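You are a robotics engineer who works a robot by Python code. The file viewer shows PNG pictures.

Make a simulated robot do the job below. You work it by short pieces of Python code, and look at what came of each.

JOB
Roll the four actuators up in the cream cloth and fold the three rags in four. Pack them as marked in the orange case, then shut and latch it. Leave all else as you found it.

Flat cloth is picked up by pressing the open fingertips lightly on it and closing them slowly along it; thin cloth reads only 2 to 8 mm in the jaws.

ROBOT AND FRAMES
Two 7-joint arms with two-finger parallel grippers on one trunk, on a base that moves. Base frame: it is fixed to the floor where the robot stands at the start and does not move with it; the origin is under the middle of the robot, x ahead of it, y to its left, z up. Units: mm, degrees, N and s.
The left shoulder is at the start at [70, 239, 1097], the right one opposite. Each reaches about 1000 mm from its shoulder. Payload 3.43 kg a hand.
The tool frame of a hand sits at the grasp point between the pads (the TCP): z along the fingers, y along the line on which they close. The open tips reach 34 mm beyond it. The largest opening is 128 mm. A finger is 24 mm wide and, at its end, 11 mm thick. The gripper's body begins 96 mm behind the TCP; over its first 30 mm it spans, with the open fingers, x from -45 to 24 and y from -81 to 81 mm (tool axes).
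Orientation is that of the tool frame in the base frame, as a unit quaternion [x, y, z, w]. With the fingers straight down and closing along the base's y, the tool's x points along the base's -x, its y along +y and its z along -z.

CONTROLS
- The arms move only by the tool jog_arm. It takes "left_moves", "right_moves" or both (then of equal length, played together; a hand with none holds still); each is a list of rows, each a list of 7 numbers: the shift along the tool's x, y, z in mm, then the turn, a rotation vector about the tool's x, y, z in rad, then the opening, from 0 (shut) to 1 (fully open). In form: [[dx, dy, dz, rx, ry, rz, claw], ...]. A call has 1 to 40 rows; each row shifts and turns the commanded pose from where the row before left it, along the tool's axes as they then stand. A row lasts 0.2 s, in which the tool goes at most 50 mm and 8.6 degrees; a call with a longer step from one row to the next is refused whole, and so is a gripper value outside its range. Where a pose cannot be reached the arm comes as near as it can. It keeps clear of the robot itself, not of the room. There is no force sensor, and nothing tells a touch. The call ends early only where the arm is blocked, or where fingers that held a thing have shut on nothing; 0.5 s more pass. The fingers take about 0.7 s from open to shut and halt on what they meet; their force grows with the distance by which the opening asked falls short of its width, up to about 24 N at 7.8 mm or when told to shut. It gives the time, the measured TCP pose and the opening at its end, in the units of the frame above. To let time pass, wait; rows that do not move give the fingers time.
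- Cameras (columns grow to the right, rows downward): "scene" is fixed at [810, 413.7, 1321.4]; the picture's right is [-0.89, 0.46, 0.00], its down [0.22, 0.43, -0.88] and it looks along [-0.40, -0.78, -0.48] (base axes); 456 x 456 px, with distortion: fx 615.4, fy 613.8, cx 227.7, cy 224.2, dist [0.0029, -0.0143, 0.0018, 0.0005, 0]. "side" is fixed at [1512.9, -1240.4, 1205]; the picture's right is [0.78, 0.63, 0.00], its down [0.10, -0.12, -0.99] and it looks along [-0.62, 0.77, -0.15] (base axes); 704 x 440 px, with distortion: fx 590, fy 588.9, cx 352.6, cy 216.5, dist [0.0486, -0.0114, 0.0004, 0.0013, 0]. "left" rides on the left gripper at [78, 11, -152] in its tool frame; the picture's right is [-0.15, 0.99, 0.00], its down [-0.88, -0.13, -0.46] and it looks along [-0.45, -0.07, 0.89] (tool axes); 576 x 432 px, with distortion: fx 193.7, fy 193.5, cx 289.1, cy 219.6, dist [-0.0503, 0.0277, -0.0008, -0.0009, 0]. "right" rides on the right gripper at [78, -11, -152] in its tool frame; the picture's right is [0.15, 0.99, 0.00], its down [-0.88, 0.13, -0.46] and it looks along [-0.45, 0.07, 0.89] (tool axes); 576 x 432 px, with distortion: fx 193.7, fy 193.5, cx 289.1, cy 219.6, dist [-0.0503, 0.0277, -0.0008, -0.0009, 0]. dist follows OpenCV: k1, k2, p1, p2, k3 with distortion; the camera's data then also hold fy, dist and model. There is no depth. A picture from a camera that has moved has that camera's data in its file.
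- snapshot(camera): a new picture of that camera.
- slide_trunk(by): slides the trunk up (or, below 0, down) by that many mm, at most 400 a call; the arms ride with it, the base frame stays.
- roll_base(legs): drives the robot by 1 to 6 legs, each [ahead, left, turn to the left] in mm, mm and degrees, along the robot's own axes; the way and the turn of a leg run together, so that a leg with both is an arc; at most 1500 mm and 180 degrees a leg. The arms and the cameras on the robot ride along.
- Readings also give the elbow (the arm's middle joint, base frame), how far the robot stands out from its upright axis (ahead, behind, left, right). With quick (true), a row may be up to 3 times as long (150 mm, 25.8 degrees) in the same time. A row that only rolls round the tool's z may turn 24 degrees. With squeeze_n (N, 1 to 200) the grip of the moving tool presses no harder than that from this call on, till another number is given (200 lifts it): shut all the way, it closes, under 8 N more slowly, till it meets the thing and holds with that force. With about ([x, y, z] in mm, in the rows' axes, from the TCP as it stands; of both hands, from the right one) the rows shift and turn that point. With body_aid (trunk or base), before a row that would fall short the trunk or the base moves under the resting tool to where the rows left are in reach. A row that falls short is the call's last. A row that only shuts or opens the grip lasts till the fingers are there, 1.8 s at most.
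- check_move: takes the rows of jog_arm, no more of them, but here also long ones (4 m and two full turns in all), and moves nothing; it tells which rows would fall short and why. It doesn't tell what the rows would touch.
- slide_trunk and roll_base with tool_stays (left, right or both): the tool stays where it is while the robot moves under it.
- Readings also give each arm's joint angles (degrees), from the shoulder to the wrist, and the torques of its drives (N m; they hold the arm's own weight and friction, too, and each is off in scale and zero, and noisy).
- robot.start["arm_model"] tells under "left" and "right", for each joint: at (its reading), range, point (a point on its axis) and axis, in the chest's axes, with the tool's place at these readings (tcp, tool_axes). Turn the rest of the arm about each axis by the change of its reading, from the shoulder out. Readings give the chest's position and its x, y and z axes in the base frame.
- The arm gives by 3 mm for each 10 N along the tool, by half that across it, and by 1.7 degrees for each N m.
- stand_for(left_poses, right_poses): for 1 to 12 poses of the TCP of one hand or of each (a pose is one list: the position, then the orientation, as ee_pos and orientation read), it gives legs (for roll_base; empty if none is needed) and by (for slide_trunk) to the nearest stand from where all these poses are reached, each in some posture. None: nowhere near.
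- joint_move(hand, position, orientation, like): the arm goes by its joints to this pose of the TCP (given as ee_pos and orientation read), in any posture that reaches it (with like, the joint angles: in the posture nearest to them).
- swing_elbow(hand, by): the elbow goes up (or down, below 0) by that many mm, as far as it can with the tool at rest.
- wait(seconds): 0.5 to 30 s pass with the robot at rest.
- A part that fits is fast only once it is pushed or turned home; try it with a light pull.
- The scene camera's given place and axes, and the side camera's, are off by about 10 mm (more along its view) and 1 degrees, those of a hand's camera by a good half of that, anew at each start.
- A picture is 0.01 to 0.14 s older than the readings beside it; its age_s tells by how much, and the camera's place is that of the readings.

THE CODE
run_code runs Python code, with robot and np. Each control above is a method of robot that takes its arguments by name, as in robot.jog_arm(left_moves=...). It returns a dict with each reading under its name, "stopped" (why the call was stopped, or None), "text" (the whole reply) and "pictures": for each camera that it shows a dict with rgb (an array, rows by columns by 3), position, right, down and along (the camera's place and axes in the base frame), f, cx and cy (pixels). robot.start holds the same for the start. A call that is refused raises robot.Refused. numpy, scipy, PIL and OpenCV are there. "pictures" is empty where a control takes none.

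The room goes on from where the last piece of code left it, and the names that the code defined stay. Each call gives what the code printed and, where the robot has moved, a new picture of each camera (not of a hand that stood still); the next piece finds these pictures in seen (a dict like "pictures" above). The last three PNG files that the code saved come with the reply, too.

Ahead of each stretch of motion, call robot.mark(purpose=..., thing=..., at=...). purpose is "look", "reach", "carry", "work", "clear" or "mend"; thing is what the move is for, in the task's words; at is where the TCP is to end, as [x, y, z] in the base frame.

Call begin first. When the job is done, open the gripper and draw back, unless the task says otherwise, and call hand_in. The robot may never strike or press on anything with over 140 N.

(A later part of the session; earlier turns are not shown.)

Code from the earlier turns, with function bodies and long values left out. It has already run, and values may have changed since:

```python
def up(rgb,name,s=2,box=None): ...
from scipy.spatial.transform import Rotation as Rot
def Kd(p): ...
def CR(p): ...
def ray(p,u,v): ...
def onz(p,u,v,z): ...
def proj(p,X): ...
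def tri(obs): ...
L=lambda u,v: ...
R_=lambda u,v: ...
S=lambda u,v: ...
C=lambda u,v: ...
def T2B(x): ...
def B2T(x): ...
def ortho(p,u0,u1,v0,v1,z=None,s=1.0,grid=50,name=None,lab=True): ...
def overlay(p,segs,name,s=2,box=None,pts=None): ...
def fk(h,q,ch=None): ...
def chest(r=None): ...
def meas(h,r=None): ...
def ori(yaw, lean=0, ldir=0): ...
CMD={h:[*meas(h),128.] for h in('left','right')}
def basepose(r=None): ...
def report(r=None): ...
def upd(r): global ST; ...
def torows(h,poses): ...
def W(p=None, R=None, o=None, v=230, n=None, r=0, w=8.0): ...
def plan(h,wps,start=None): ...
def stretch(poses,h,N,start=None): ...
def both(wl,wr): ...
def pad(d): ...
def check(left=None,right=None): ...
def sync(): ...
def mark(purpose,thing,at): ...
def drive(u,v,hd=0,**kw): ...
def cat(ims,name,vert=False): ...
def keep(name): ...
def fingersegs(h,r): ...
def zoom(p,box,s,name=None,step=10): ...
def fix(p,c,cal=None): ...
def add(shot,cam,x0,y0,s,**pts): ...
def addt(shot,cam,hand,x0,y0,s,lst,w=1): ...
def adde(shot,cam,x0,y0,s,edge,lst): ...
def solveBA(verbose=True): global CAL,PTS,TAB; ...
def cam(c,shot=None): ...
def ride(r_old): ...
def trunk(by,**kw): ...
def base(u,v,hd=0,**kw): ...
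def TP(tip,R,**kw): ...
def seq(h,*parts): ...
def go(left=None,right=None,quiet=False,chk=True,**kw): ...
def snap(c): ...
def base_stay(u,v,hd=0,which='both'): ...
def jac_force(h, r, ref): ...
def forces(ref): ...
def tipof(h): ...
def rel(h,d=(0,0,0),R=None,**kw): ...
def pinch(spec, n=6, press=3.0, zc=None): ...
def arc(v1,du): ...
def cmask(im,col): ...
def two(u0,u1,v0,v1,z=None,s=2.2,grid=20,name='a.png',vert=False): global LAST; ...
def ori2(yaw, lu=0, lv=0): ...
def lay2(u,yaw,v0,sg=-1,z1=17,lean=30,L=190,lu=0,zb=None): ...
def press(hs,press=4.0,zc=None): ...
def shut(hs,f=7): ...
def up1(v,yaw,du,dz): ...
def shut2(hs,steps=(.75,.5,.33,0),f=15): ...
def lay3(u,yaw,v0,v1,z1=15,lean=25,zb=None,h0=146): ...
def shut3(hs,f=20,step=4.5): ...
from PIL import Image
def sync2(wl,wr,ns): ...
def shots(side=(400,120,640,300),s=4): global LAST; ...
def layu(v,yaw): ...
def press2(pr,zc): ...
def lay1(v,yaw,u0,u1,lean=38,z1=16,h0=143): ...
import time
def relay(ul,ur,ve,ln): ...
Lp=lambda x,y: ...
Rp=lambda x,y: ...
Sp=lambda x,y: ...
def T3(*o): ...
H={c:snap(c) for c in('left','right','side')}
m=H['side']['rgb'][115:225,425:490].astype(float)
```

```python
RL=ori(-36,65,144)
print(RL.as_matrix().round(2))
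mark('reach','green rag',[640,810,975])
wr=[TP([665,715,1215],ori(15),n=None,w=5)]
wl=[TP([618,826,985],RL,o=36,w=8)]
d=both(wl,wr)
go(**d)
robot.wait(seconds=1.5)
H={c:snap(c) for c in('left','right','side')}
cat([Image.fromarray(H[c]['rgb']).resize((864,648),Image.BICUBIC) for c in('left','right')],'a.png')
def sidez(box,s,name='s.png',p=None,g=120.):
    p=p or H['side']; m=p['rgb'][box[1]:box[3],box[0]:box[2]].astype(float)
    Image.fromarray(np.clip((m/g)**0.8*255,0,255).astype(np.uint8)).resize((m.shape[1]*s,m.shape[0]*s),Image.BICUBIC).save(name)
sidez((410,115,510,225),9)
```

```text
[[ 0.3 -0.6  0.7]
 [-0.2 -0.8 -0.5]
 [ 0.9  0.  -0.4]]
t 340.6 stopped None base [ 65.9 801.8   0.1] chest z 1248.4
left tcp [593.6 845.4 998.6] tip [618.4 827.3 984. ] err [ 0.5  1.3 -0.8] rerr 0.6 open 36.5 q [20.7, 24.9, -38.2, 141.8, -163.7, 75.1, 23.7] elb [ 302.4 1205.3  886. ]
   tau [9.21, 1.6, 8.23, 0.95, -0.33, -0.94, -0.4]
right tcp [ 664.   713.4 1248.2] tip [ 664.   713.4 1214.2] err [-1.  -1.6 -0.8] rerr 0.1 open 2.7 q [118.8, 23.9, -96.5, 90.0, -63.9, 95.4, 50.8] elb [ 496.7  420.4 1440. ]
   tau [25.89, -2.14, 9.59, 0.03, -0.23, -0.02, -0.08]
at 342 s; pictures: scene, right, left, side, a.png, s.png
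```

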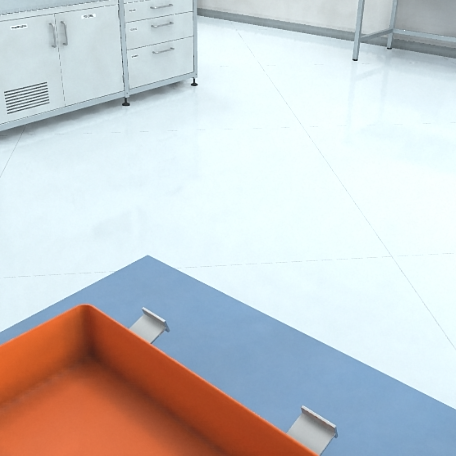

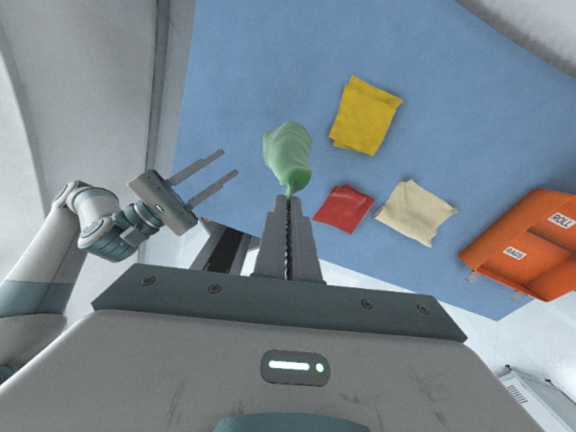

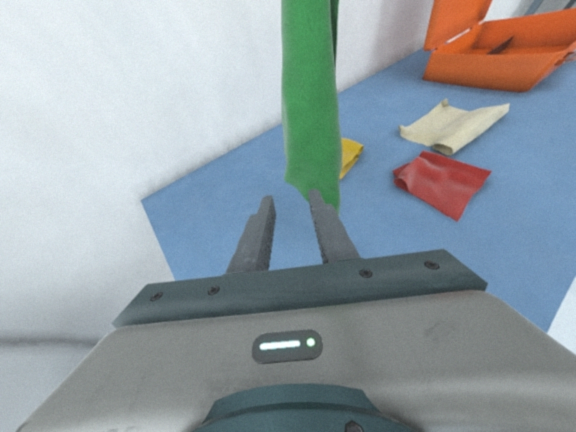

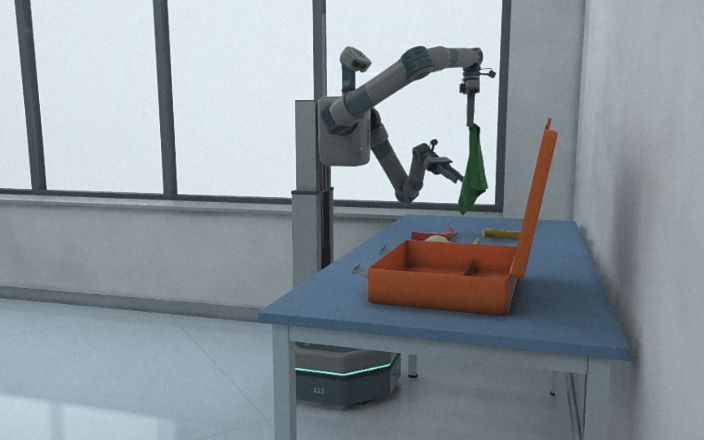

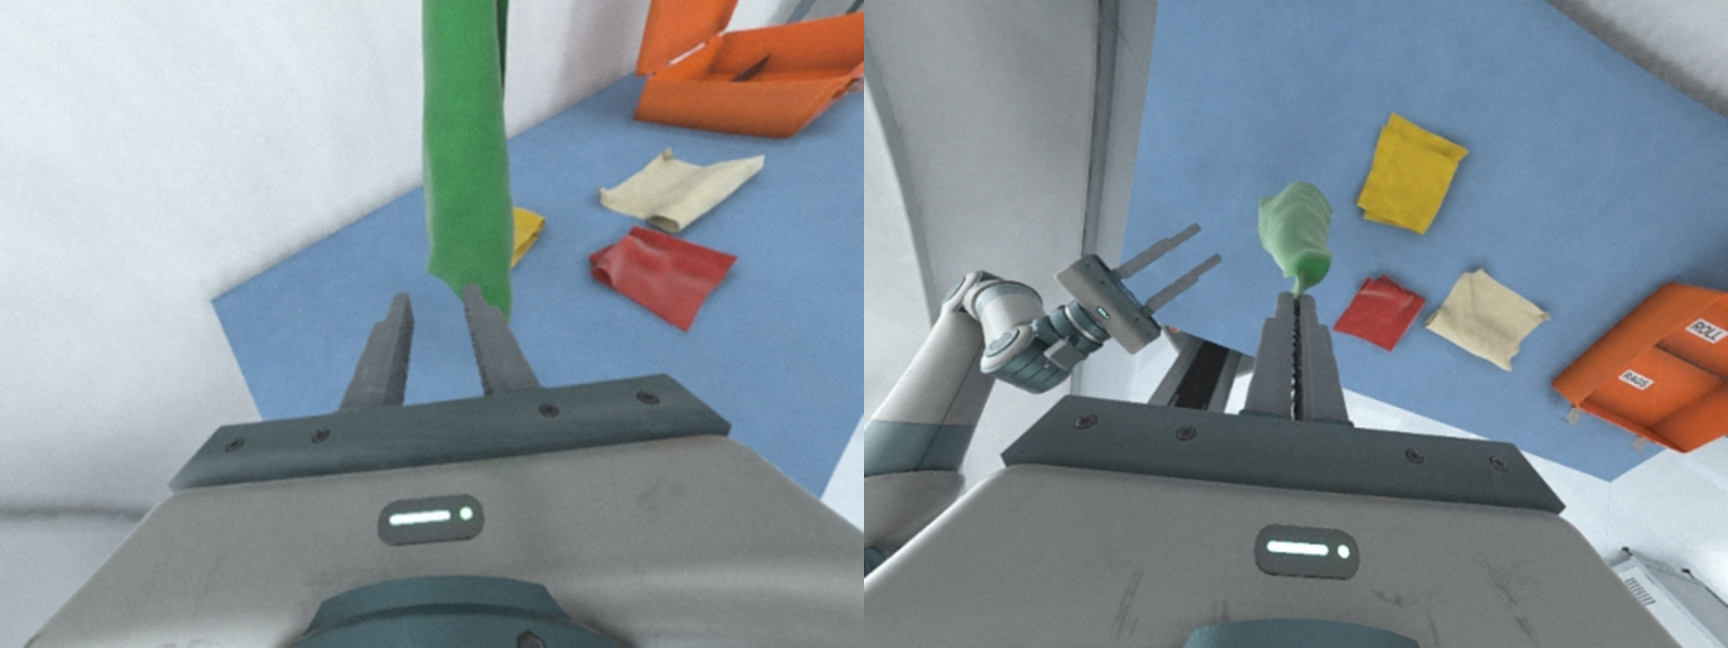

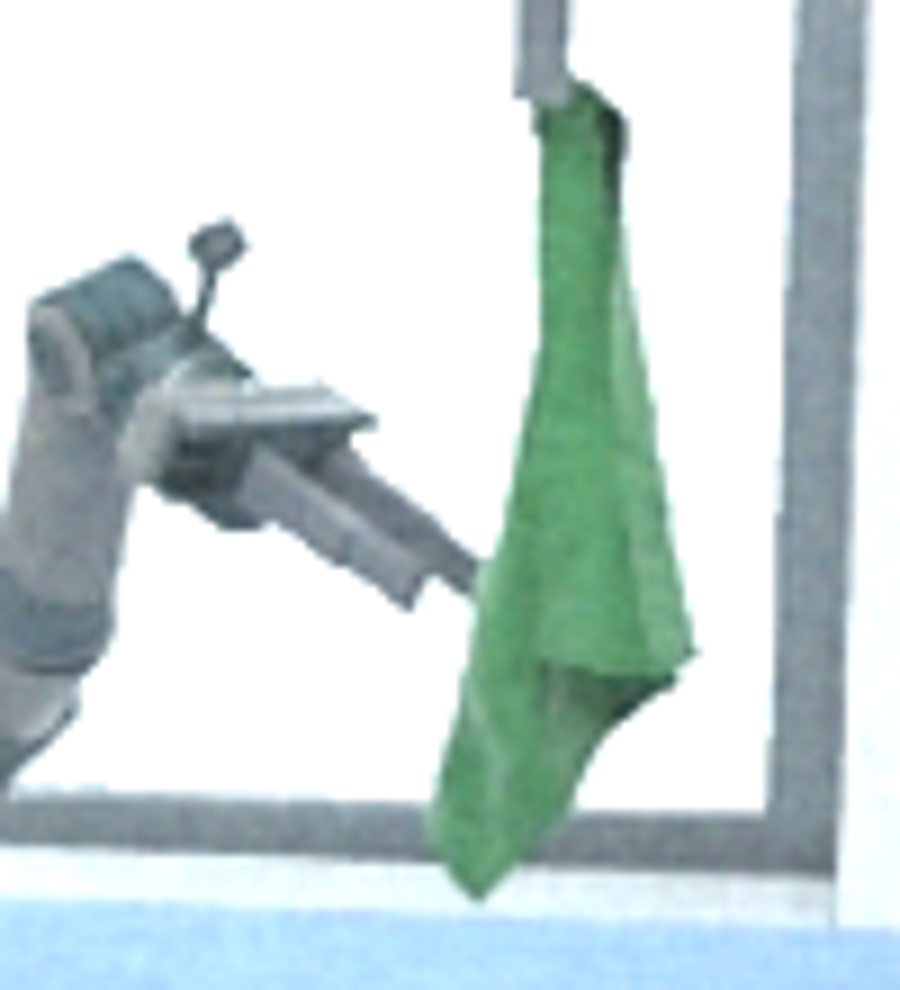

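```python
def enh(p,box,s,g=120.):
    m=p['rgb'][box[1]:box[3],box[0]:box[2]].astype(float)
    return Image.fromarray(np.clip((m/g)**0.9*255,0,255).astype(np.uint8)).resize((int(m.shape[1]*s),int(m.shape[0]*s)),Image.BICUBIC)
def avg(c,n=6):
    p=snap(c); p=dict(p); p['rgb']=np.mean([p['rgb']]+[snap(c)['rgb'] for i in range(n-1)],0).astype(np.uint8); return p
H={c:avg(c) for c in('left','right','side')}
cat([enh(H['left'],(260,0,370,230),4,180),enh(H['right'],(250,110,330,210),9,230)],'a.png')
enh(H['side'],(450,115,500,225),10,110).save('s.png')
```

```text
at 343 s; pictures: a.png, s.png
```

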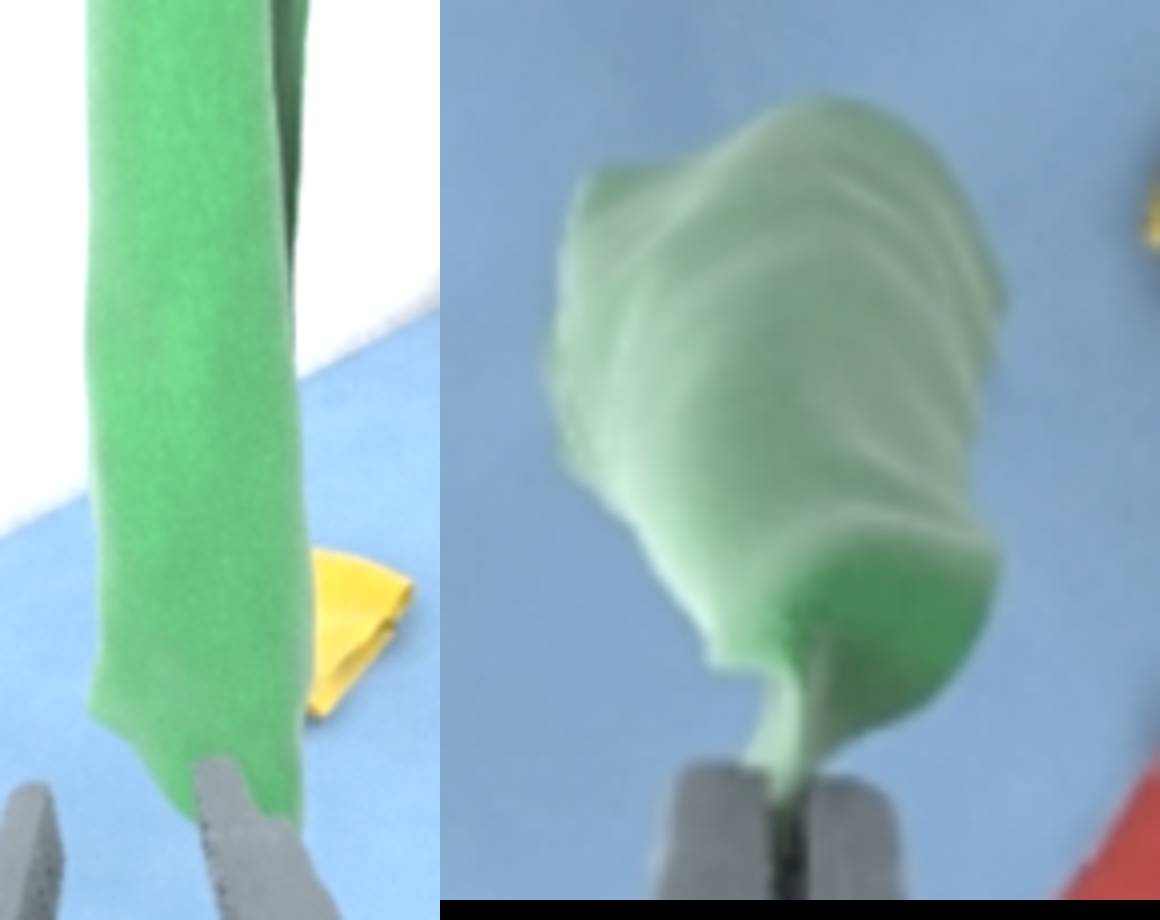

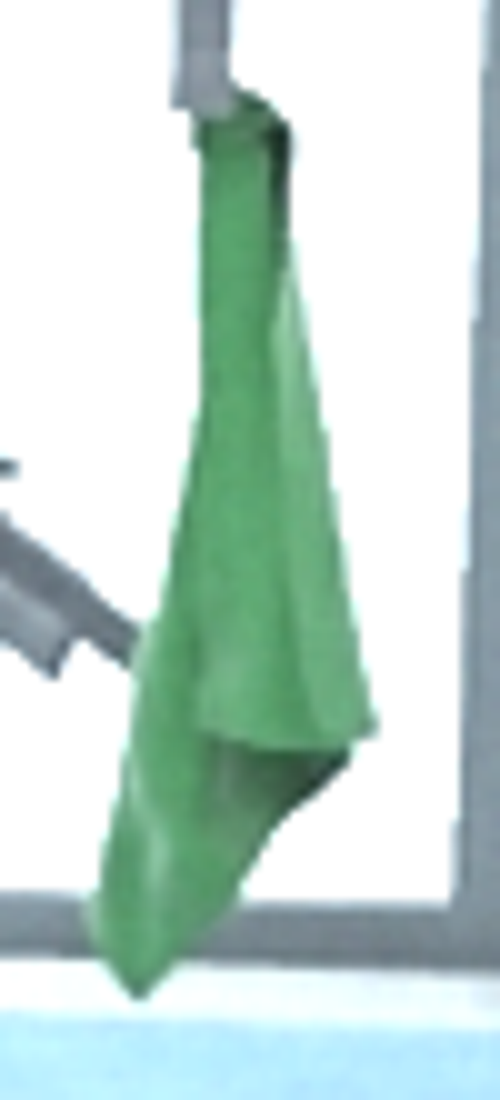

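```python
mark('work','green rag',[745,760,1250])
go(right=plan('right',[TP([742,762,1215],ori(-60),w=5)]))
robot.wait(seconds=1.5)
H={c:avg(c,3) for c in('left','right','side')}
cat([enh(H['left'],(230,0,380,260),3.5,180),enh(H['right'],(240,100,340,210),8,230)],'a.png')
enh(H['side'],(450,115,530,225),10,110).save('s.png')
```

```text
t 346.5 stopped None base [ 65.9 801.8   0.1] chest z 1248.2
left tcp [593.3 844.9 998.7] tip [618.2 826.8 984.1] err [ 0.3  0.7 -0.7] rerr 0.4 open 36.5 q [20.7, 24.7, -38.3, 141.9, -164.1, 75.3, 23.8] elb [ 302.6 1203.1  885. ]
   tau [9.06, 1.72, 8.35, 0.89, -0.35, -1.09, -0.39]
right tcp [ 741.5  761.4 1248.1] tip [ 741.5  761.5 1214.1] err [-0.5 -0.6 -0.9] rerr 0.2 open 2.7 q [121.0, 11.6, -107.8, 68.6, -58.2, 91.4, 112.8] elb [ 509.8  509.2 1459. ]
   tau [28.35, 0.55, 8.77, -0.13, -0.13, -0.08, -0.01]
at 348 s; pictures: scene, right, side, a.png, s.png
```

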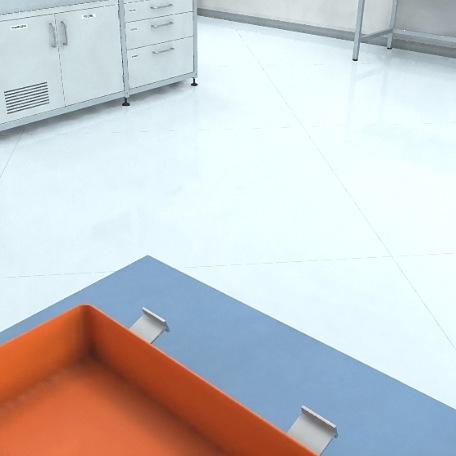

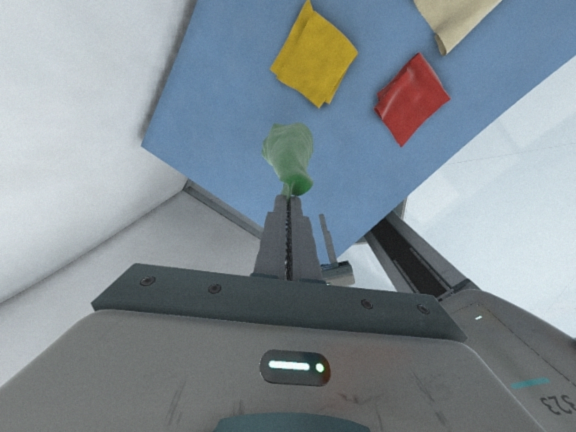

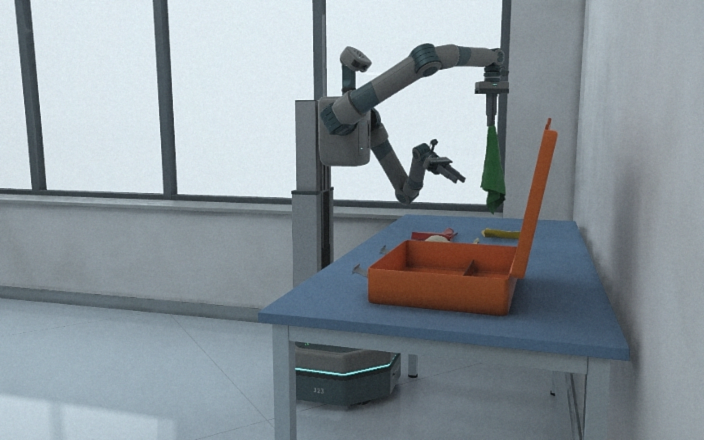

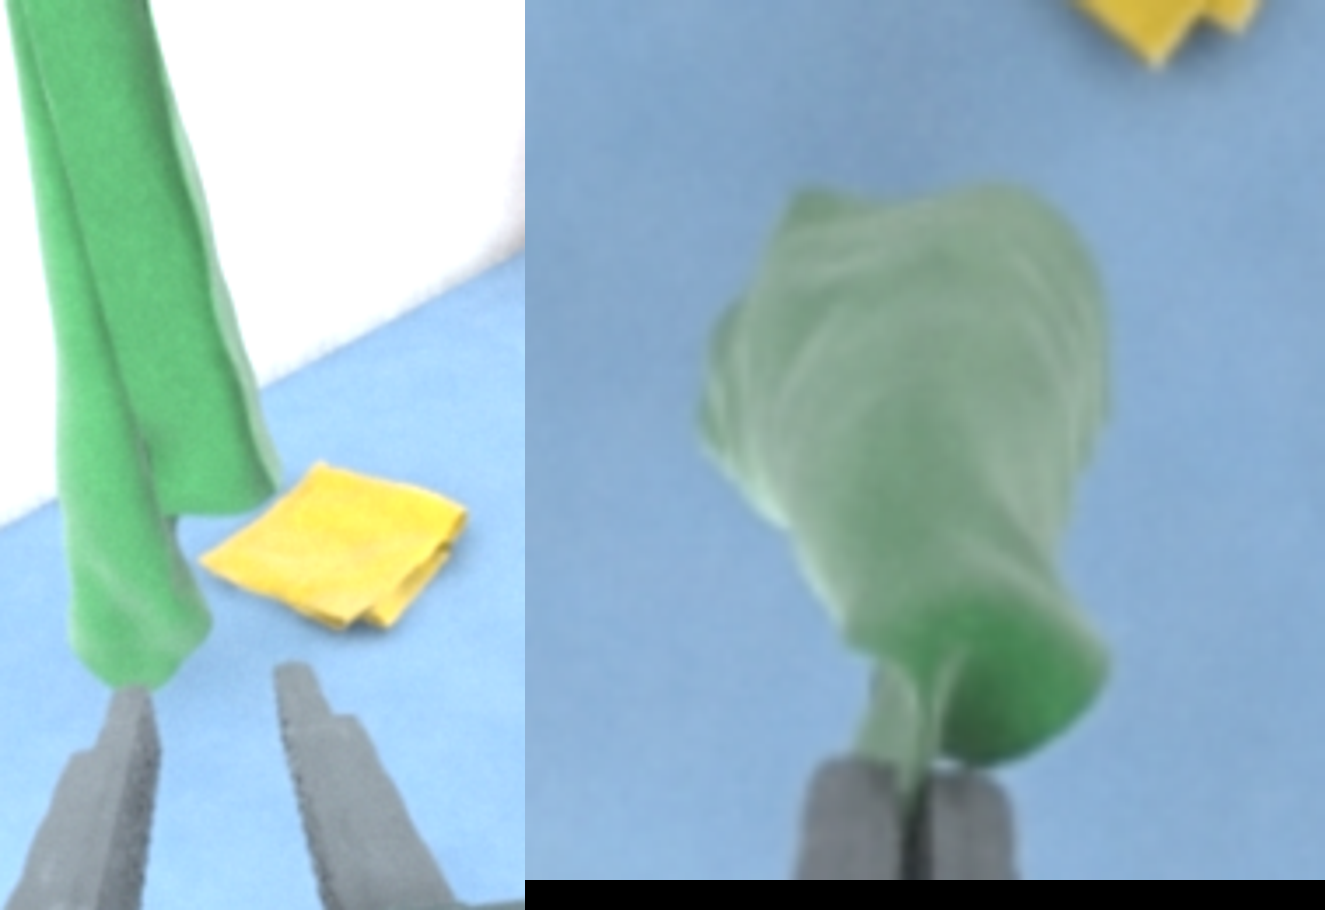

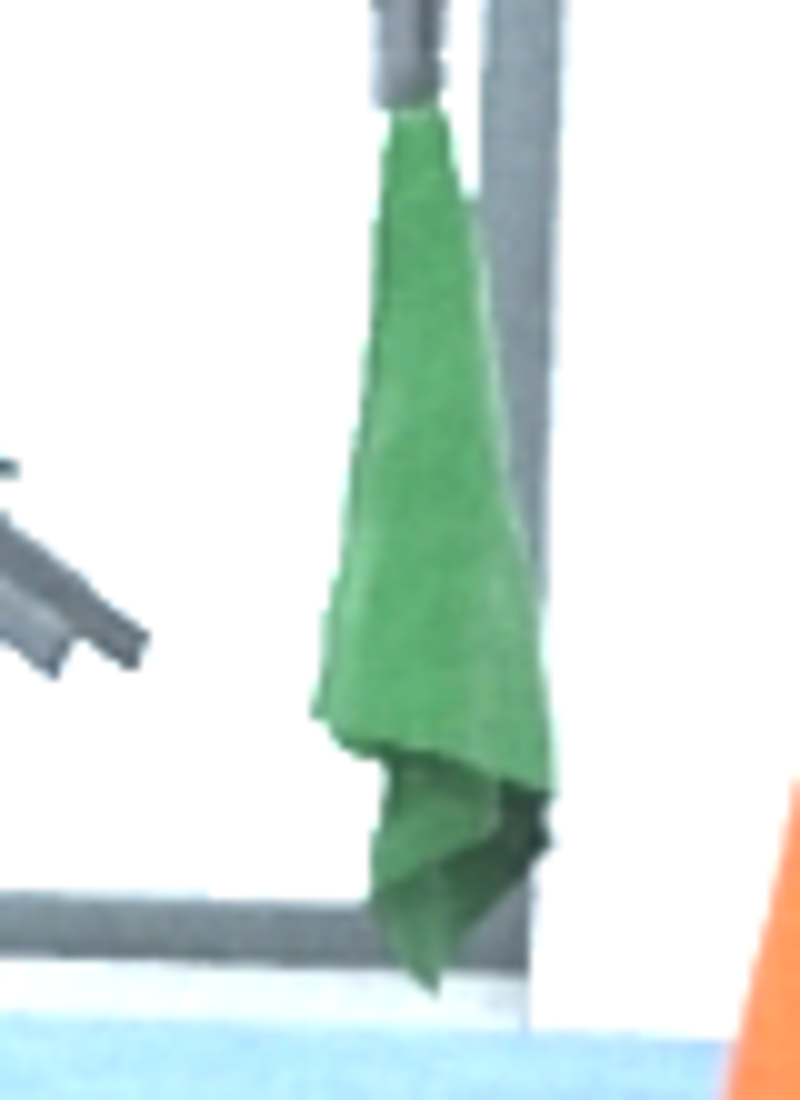

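```python
H={c:avg(c,8) for c in('left','right','side')}
cat([enh(H['left'],(250,70,330,170),10,200),enh(H['side'],(475,165,510,220),18,110)],'a.png')
L2=lambda x,y:(H['left'],230+x/3.5-.5,y/3.5-.5)
R2=lambda x,y:(H['right'],240+(x-525)/8-.5,100+y/8-.5)
S2=lambda x,y:(H['side'],450+x/10-.5,115+y/10-.5)
T3(L2(278,485),S2(315,715)); T3(L2(278,485),R2(1108,420)); T3(S2(315,715),R2(1108,420)); T3(L2(225,512),S2(360,755)); T3(L2(175,515),S2(385,765))
```

```text
[717. 709. 970.] [2.6, 2.6]
[712. 713. 971.] [0.5, 0.5]
[715. 713. 972.] [3.0, 3.0]
[736. 725. 955.] [0.1, 0.1]
[748. 743. 953.] [5.0, 5.0]
at 348 s; pictures: a.png
```

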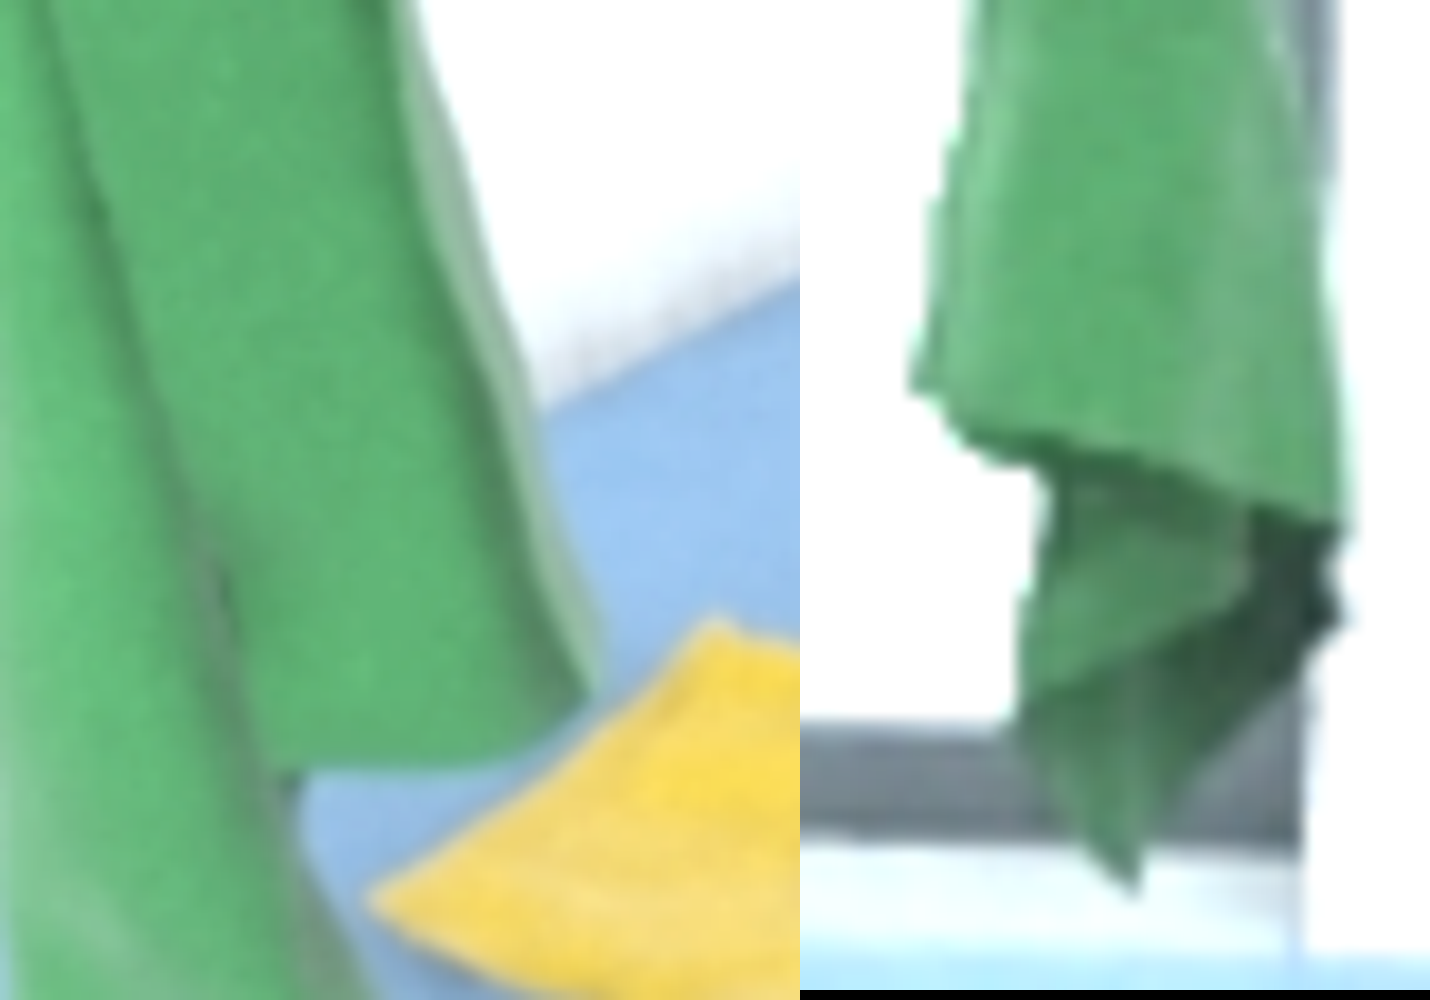

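```python
RL=ori(-57,66,123); zl=RL.as_matrix()[:,2]
E=np.array([714.7,715,990.])
mark('reach','green rag',E-15*zl)
go(left=plan('left',[TP(E-28*zl,RL,o=20,v=120)]))
H={c:avg(c,4) for c in('left','right','side')}
cat([enh(H['left'],(240,110,340,240),7,200),enh(H['side'],(460,160,510,220),15,110)],'a.png')
```

```text
t 350.1 stopped None base [ 65.9 801.8   0.1] chest z 1248.2
left tcp [ 684.2  762.3 1013.8] tip [ 701.1  736.2 1000. ] err [ 0.3 -0.2 -1.4] rerr 0.1 open 19.4 q [37.6, 22.9, -42.9, 118.2, -135.2, 57.7, 4.9] elb [ 402.7 1188.5  943. ]
   tau [14.38, 0.34, 11.32, 0.42, -0.05, -1.14, -0.53]
right tcp [ 741.5  760.9 1247.9] tip [ 741.7  761.  1213.9] err [-0.5 -1.1 -1.1] rerr 0.3 open 2.7 q [121.0, 11.7, -107.8, 68.8, -58.2, 91.3, 112.9] elb [ 509.4  508.3 1459. ]
   tau [29.39, 0.54, 8.9, -0.13, -0.16, -0.03, -0.01]
at 351 s; pictures: scene, left, side, a.png
```

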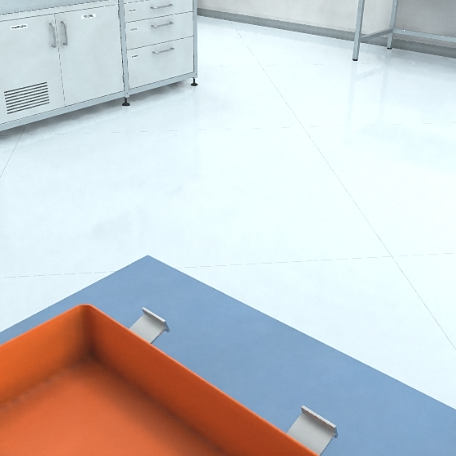

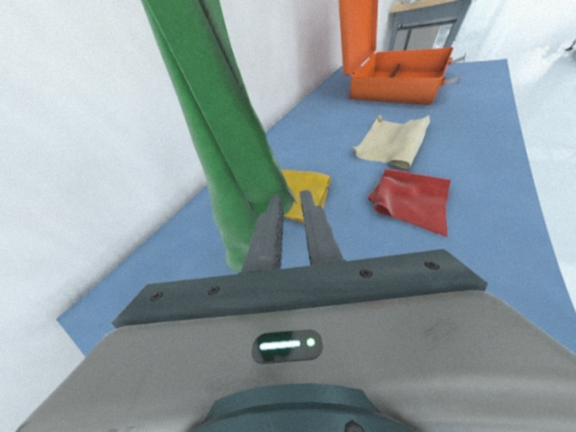

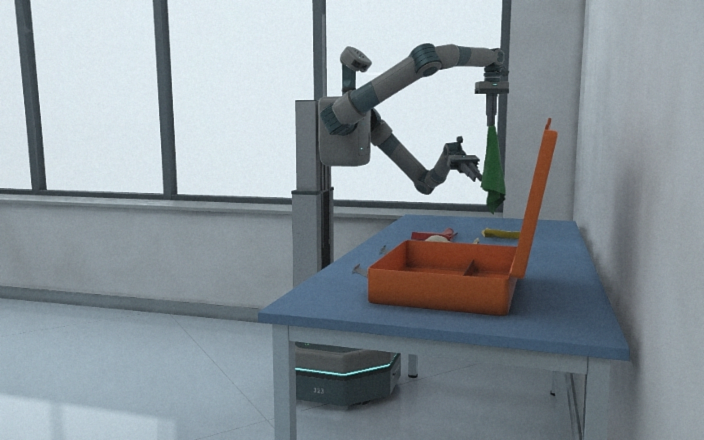

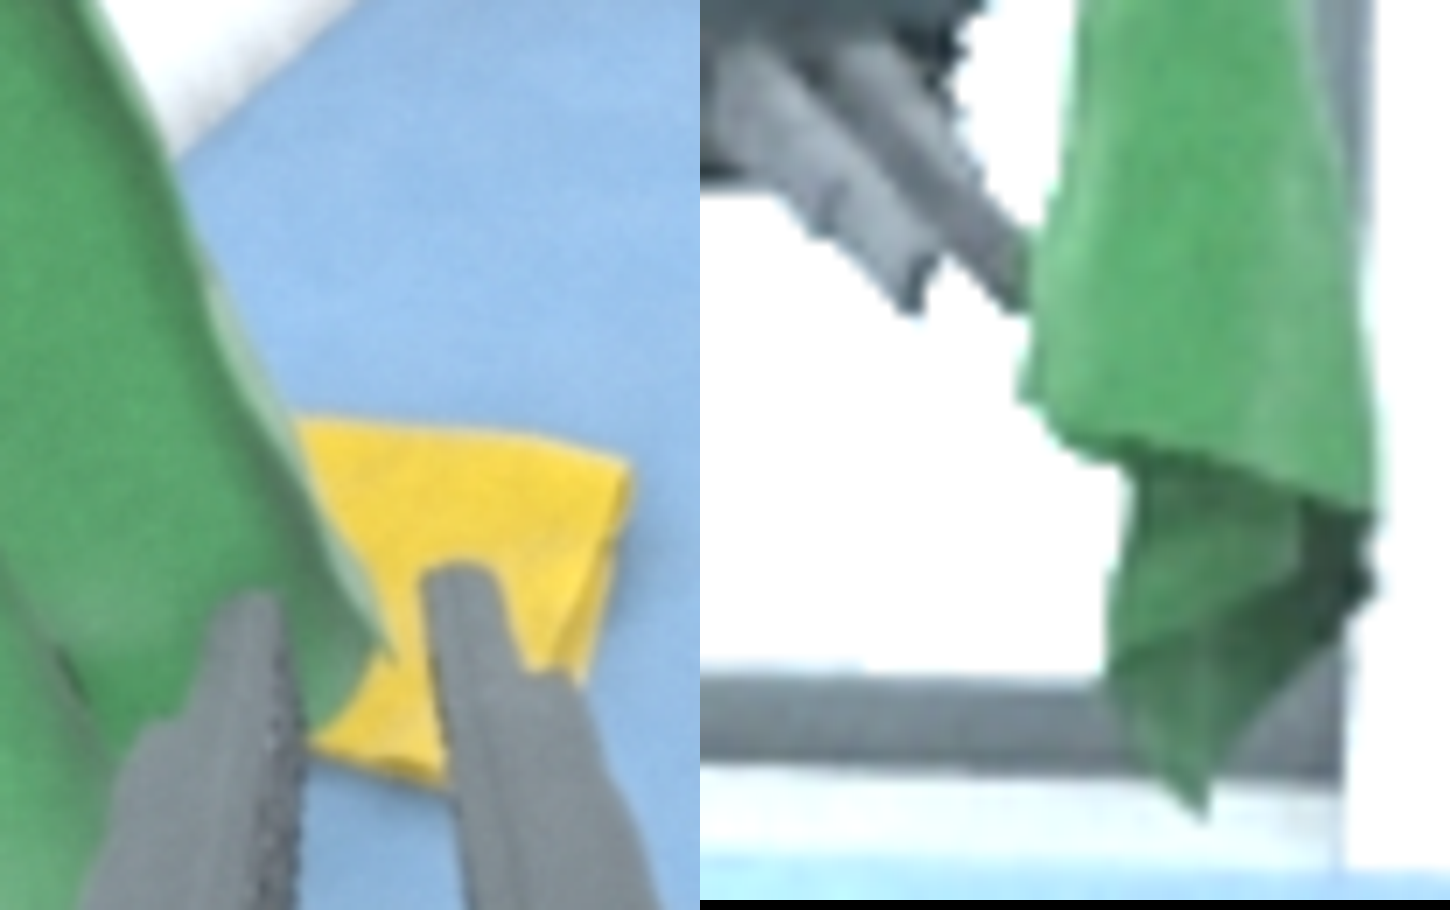

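```python
L3=lambda x,y:(H['left'],240+x/7-.5,110+y/7-.5)
X,e=tri([L3(398,668),L2.__call__(278,485) if False else (H['side'],481.3-.5,186.7-.5)]); print(B2T(X),e)
p,Rm=meas('left'); tip=p+34*Rm.as_matrix()[:,2]
for (x,y),z in[((398,668),971),((330,560),992),((265,440),1012),((215,330),1035)]:
    Q=B2T(onz(*L3(x,y),z)); print(Q.round(1),Rm.inv().apply(Q-tip).round(1))
for (x,y),z in[((375,655),962),((310,735),957)]:
    Q=B2T(onz(*L3(x,y),z)); print('inner',Q.round(1),Rm.inv().apply(Q-tip).round(1))
```

```text
[714.3 712.6 969.3] [3.7, 3.7]
[709.3 714.7 971. ] [-17.3   4.8  32.4]
[720.6 713.4 992. ] [ 4.8 -4.  30.4]
[ 731.4  710.1 1012. ] [ 26.6 -11.3  30.2]
[ 732.8  714.2 1035. ] [ 46.6 -14.7  18.4]
inner [719.8 706.3 962. ] [-20.3   0.5  47.7]
inner [724.1 725.1 957. ] [-30.3 -13.4  37.5]
at 351 s; pictures: none, as the robot has not moved
```

```python
RL2=CMD['left'][1]*Rot.from_euler('z',-14,degrees=True)
t0=tipof('left'); R0=CMD['left'][1]
go(left=plan('left',[TP(t0+R0.apply([-3,4,20]),RL2,n=3),TP(t0+R0.apply([-3,4,52]),RL2,n=4)]))
H={c:avg(c,3) for c in('left','right','side')}
cat([enh(H['left'],(240,130,340,260),7,200),enh(H['side'],(460,160,510,220),15,110)],'a.png')
```

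```text
t 352.5 stopped None base [ 65.9 801.8   0.1] chest z 1248.2
left tcp [706.3 720.8 989.4] tip [722.9 694.8 975.3] err [ 0.5 -0.7 -1.9] rerr 0.6 open 19.4 q [36.0, 15.2, -41.7, 110.6, -137.6, 57.9, 12.6] elb [ 403.8 1133.9  924. ]
   tau [14.17, -2.57, 9.87, 1.19, 0.01, -1.07, -0.45]
right tcp [ 741.5  760.7 1248. ] tip [ 741.6  760.8 1214. ] err [-0.5 -1.3 -1. ] rerr 0.3 open 2.7 q [121.0, 11.7, -107.8, 68.8, -58.2, 91.3, 112.9] elb [ 509.4  508.3 1459. ]
   tau [29.13, 0.62, 8.62, -0.26, -0.19, -0.03, 0.0]
at 353 s; pictures: scene, left, side, a.png
```

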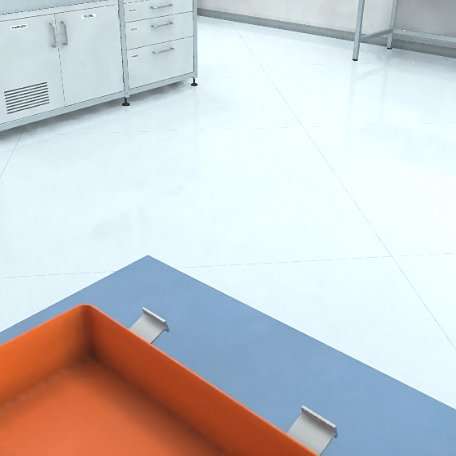

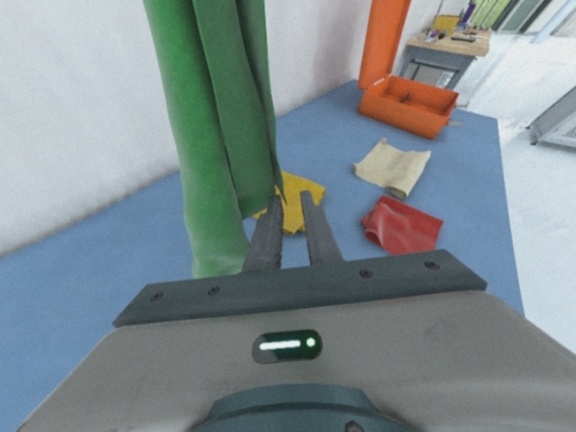

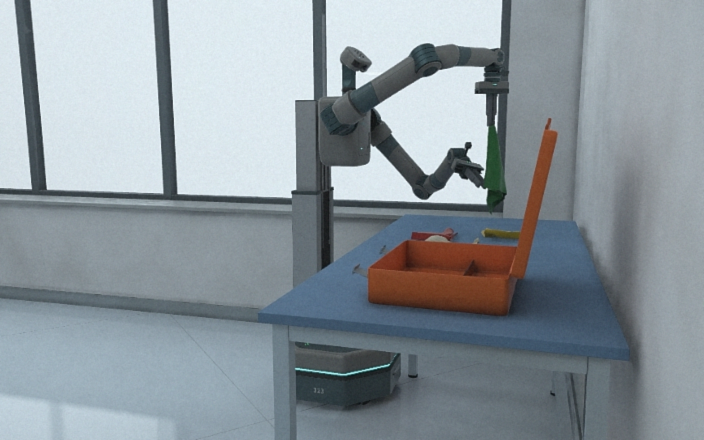

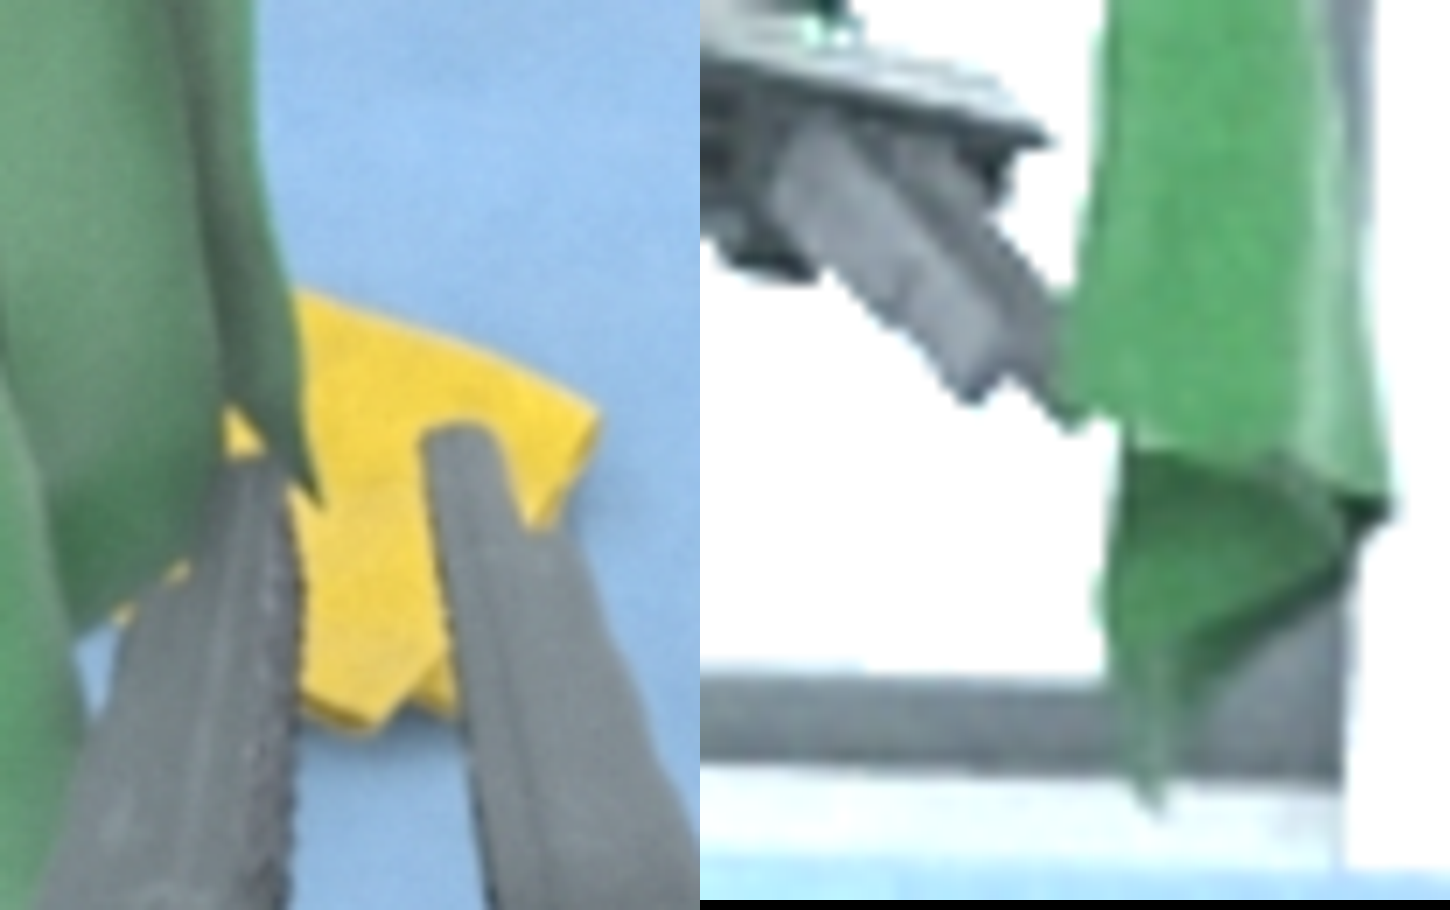

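```python
H={c:avg(c,4) for c in('left','right','side')}
cat([enh(H['left'],(240,130,340,260),7,200),enh(H['right'],(250,105,340,205),8,230)],'a.png')
enh(H['side'],(460,160,510,220),15,110).save('s.png')
L4=lambda x,y:(H['left'],240+x/7-.5,130+y/7-.5)
p,Rm=meas('left'); tip=p+34*Rm.as_matrix()[:,2]
X,e=tri([L4(322,510),(H['side'],484-.5,186.7-.5)]); print(B2T(X),e)
for (x,y),z in[((322,510),970),((305,400),985),((285,280),1000),((230,405),966)]:
    Q=B2T(onz(*L4(x,y),z)); print(Q.round(1),Rm.inv().apply(Q-tip).round(1))
print(proj(H['right'],T2B(np.array([tip,tip+Rm.apply([0,-10,0]),tip+Rm.apply([0,10,0])]))))
```

```text
[729.  696.2 972.5] [0.8, 0.8]
[729.4 694.4 970. ] [-1.9 -5.9  5.7]
[737.2 689.6 985. ] [15.6 -5.7  6.9]
[ 745.7  684.5 1000. ] [33.5 -5.8  8.8]
[758.  680.9 966. ] [  9.4 -20.5  31.7]
[[314.5 142. ]
 [309.7 141.9]
 [319.3 142.2]]
at 355 s; pictures: a.png, s.png
```

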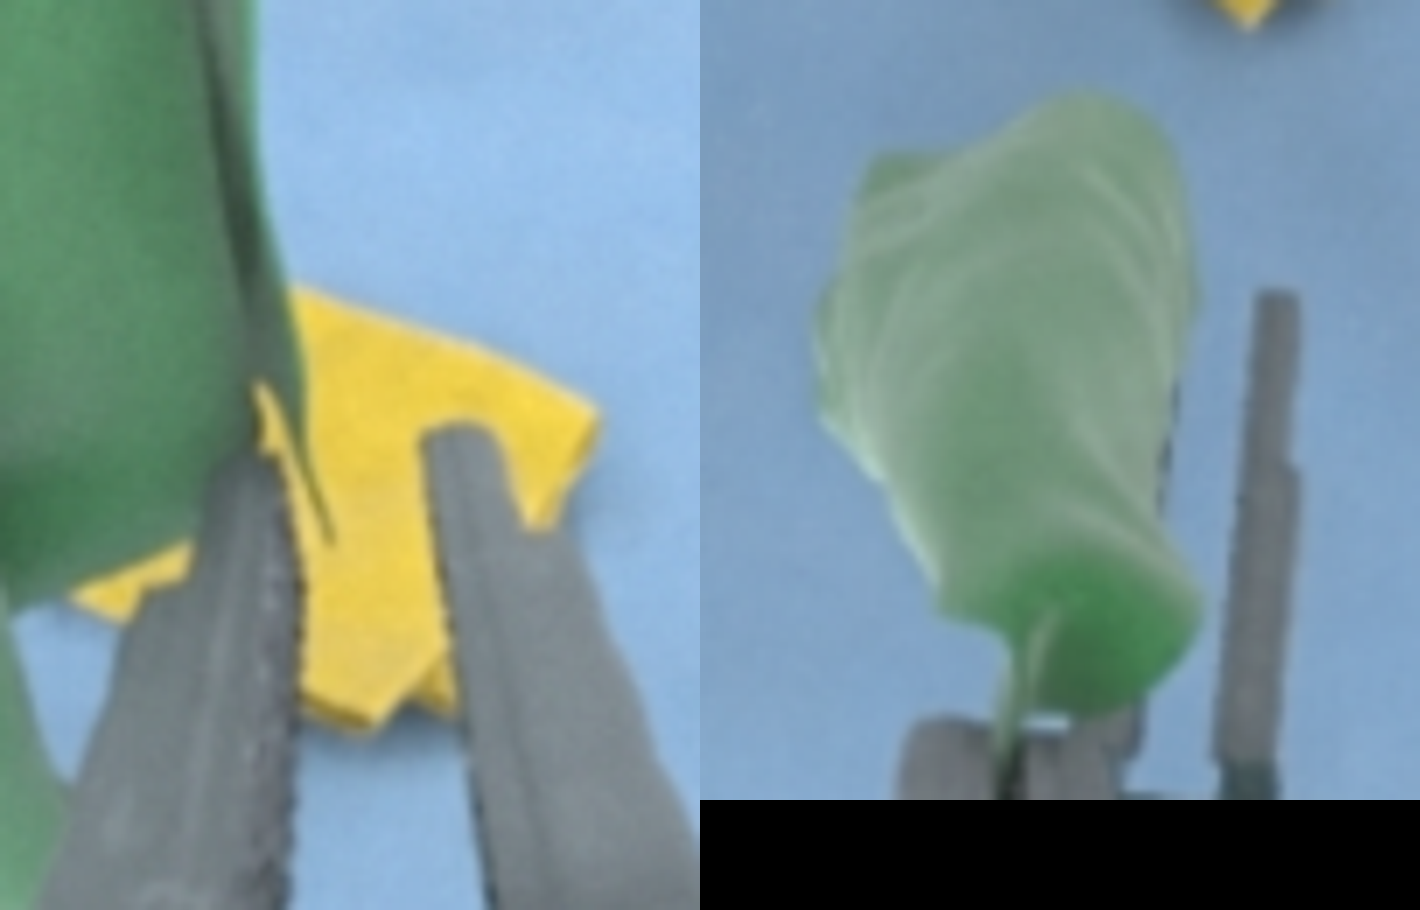

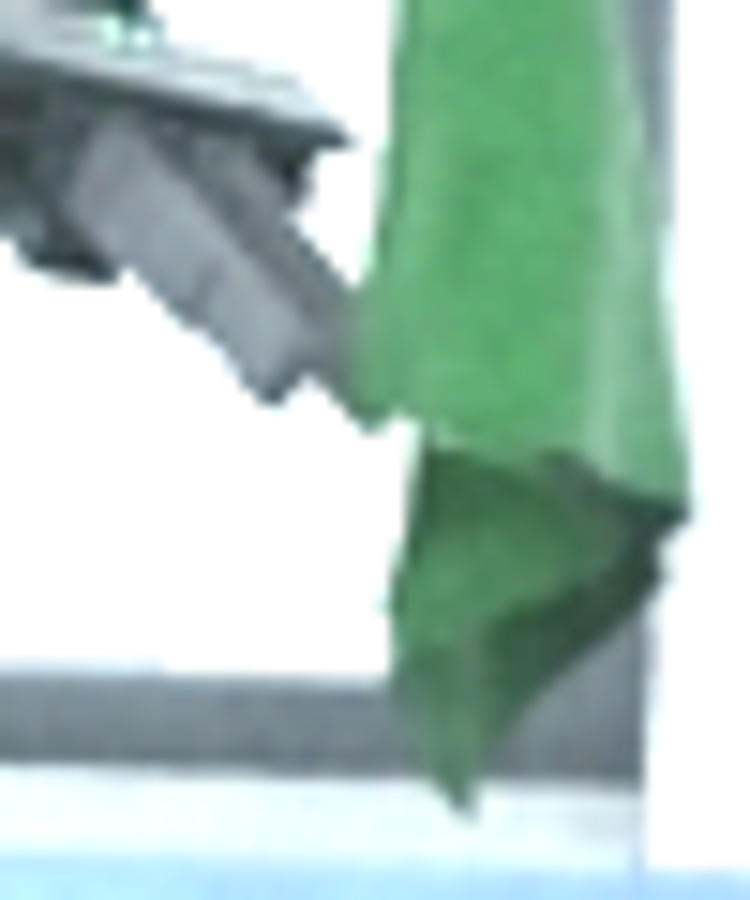

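```python
RL3=ori(-22,75,158)*Rot.from_euler('z',-13,degrees=True)
pl=plan('left',[TP([723,701,979],RL3,o=26,w=5)])
go(left=pl)
robot.wait(seconds=1.0)
H={c:avg(c,3) for c in('left','right','side')}
cat([enh(H['left'],(240,130,340,260),7,200),enh(H['right'],(250,105,360,205),8,230)],'a.png')
enh(H['side'],(460,160,510,220),15,110).save('s.png')
```

```text
Traceback (most recent call last):
  File "code118", line 3, in <module>
    go(left=pl)
    ~~^^^^^^^^^
  File "code18", line 7, in go
    if 'every row is in reach' not in t or 'short' in t: raise RuntimeError('not moved: '+t)
                                                         ^^^^^^^^^^^^^^^^^^^^^^^^^^^^^^^^^^^
RuntimeError: not moved: left hand would fall short: row 5, 6, 7, 8 (row 5: joint 5 at its end (1 is at the shoulder); short by 2.0 mm and 4.0 degrees; another posture of the arm reaches the last pose; with body_aid the robot looks for a place from which the rows are in reach)
at 355 s; pictures: scene, side
```

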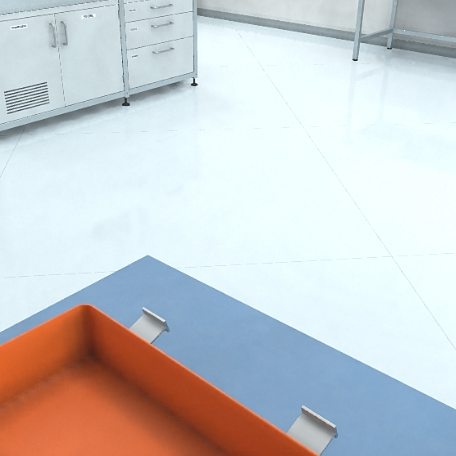

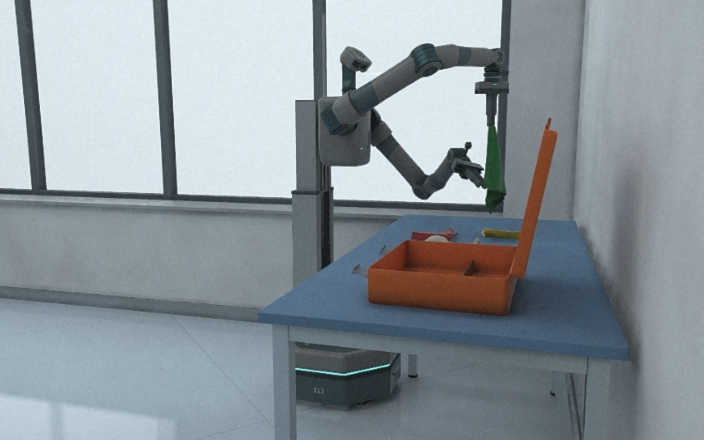

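```python
RL3=ori(-40,68,140)*Rot.from_euler('z',-13,degrees=True)
d=both([TP([720,699,980],RL3,o=26,n=6)],[TP([756,751,1215],ori(-79),n=6)])
go(**d)
robot.wait(seconds=1.0)
H={c:avg(c,3) for c in('left','right','side')}
cat([enh(H['left'],(240,130,340,260),7,200),enh(H['right'],(250,105,360,205),8,230)],'a.png')
enh(H['side'],(460,160,510,220),15,110).save('s.png')
```

```text
t 356.8 stopped None base [ 65.9 801.8   0.1] chest z 1247.8
left tcp [696.5 719.2 991.2] tip [720.2 698.6 978.2] err [ 0.6 -0.1 -1.5] rerr 1.0 open 25.5 q [24.1, 2.3, -33.9, 117.6, -164.0, 67.3, 16.8] elb [ 338.4 1042.   868. ]
   tau [12.0, -6.36, 6.23, 1.82, -0.07, -1.04, -0.53]
right tcp [ 755.3  749.8 1248. ] tip [ 755.3  749.7 1214. ] err [-0.7 -1.2 -1. ] rerr 0.3 open 2.7 q [121.6, 10.7, -110.9, 65.3, -56.6, 91.3, 128.2] elb [ 509.   514.9 1462. ]
   tau [29.04, -0.16, 8.13, -0.79, -0.27, 0.07, -0.06]
at 358 s; pictures: scene, right, left, side, a.png, s.png
```

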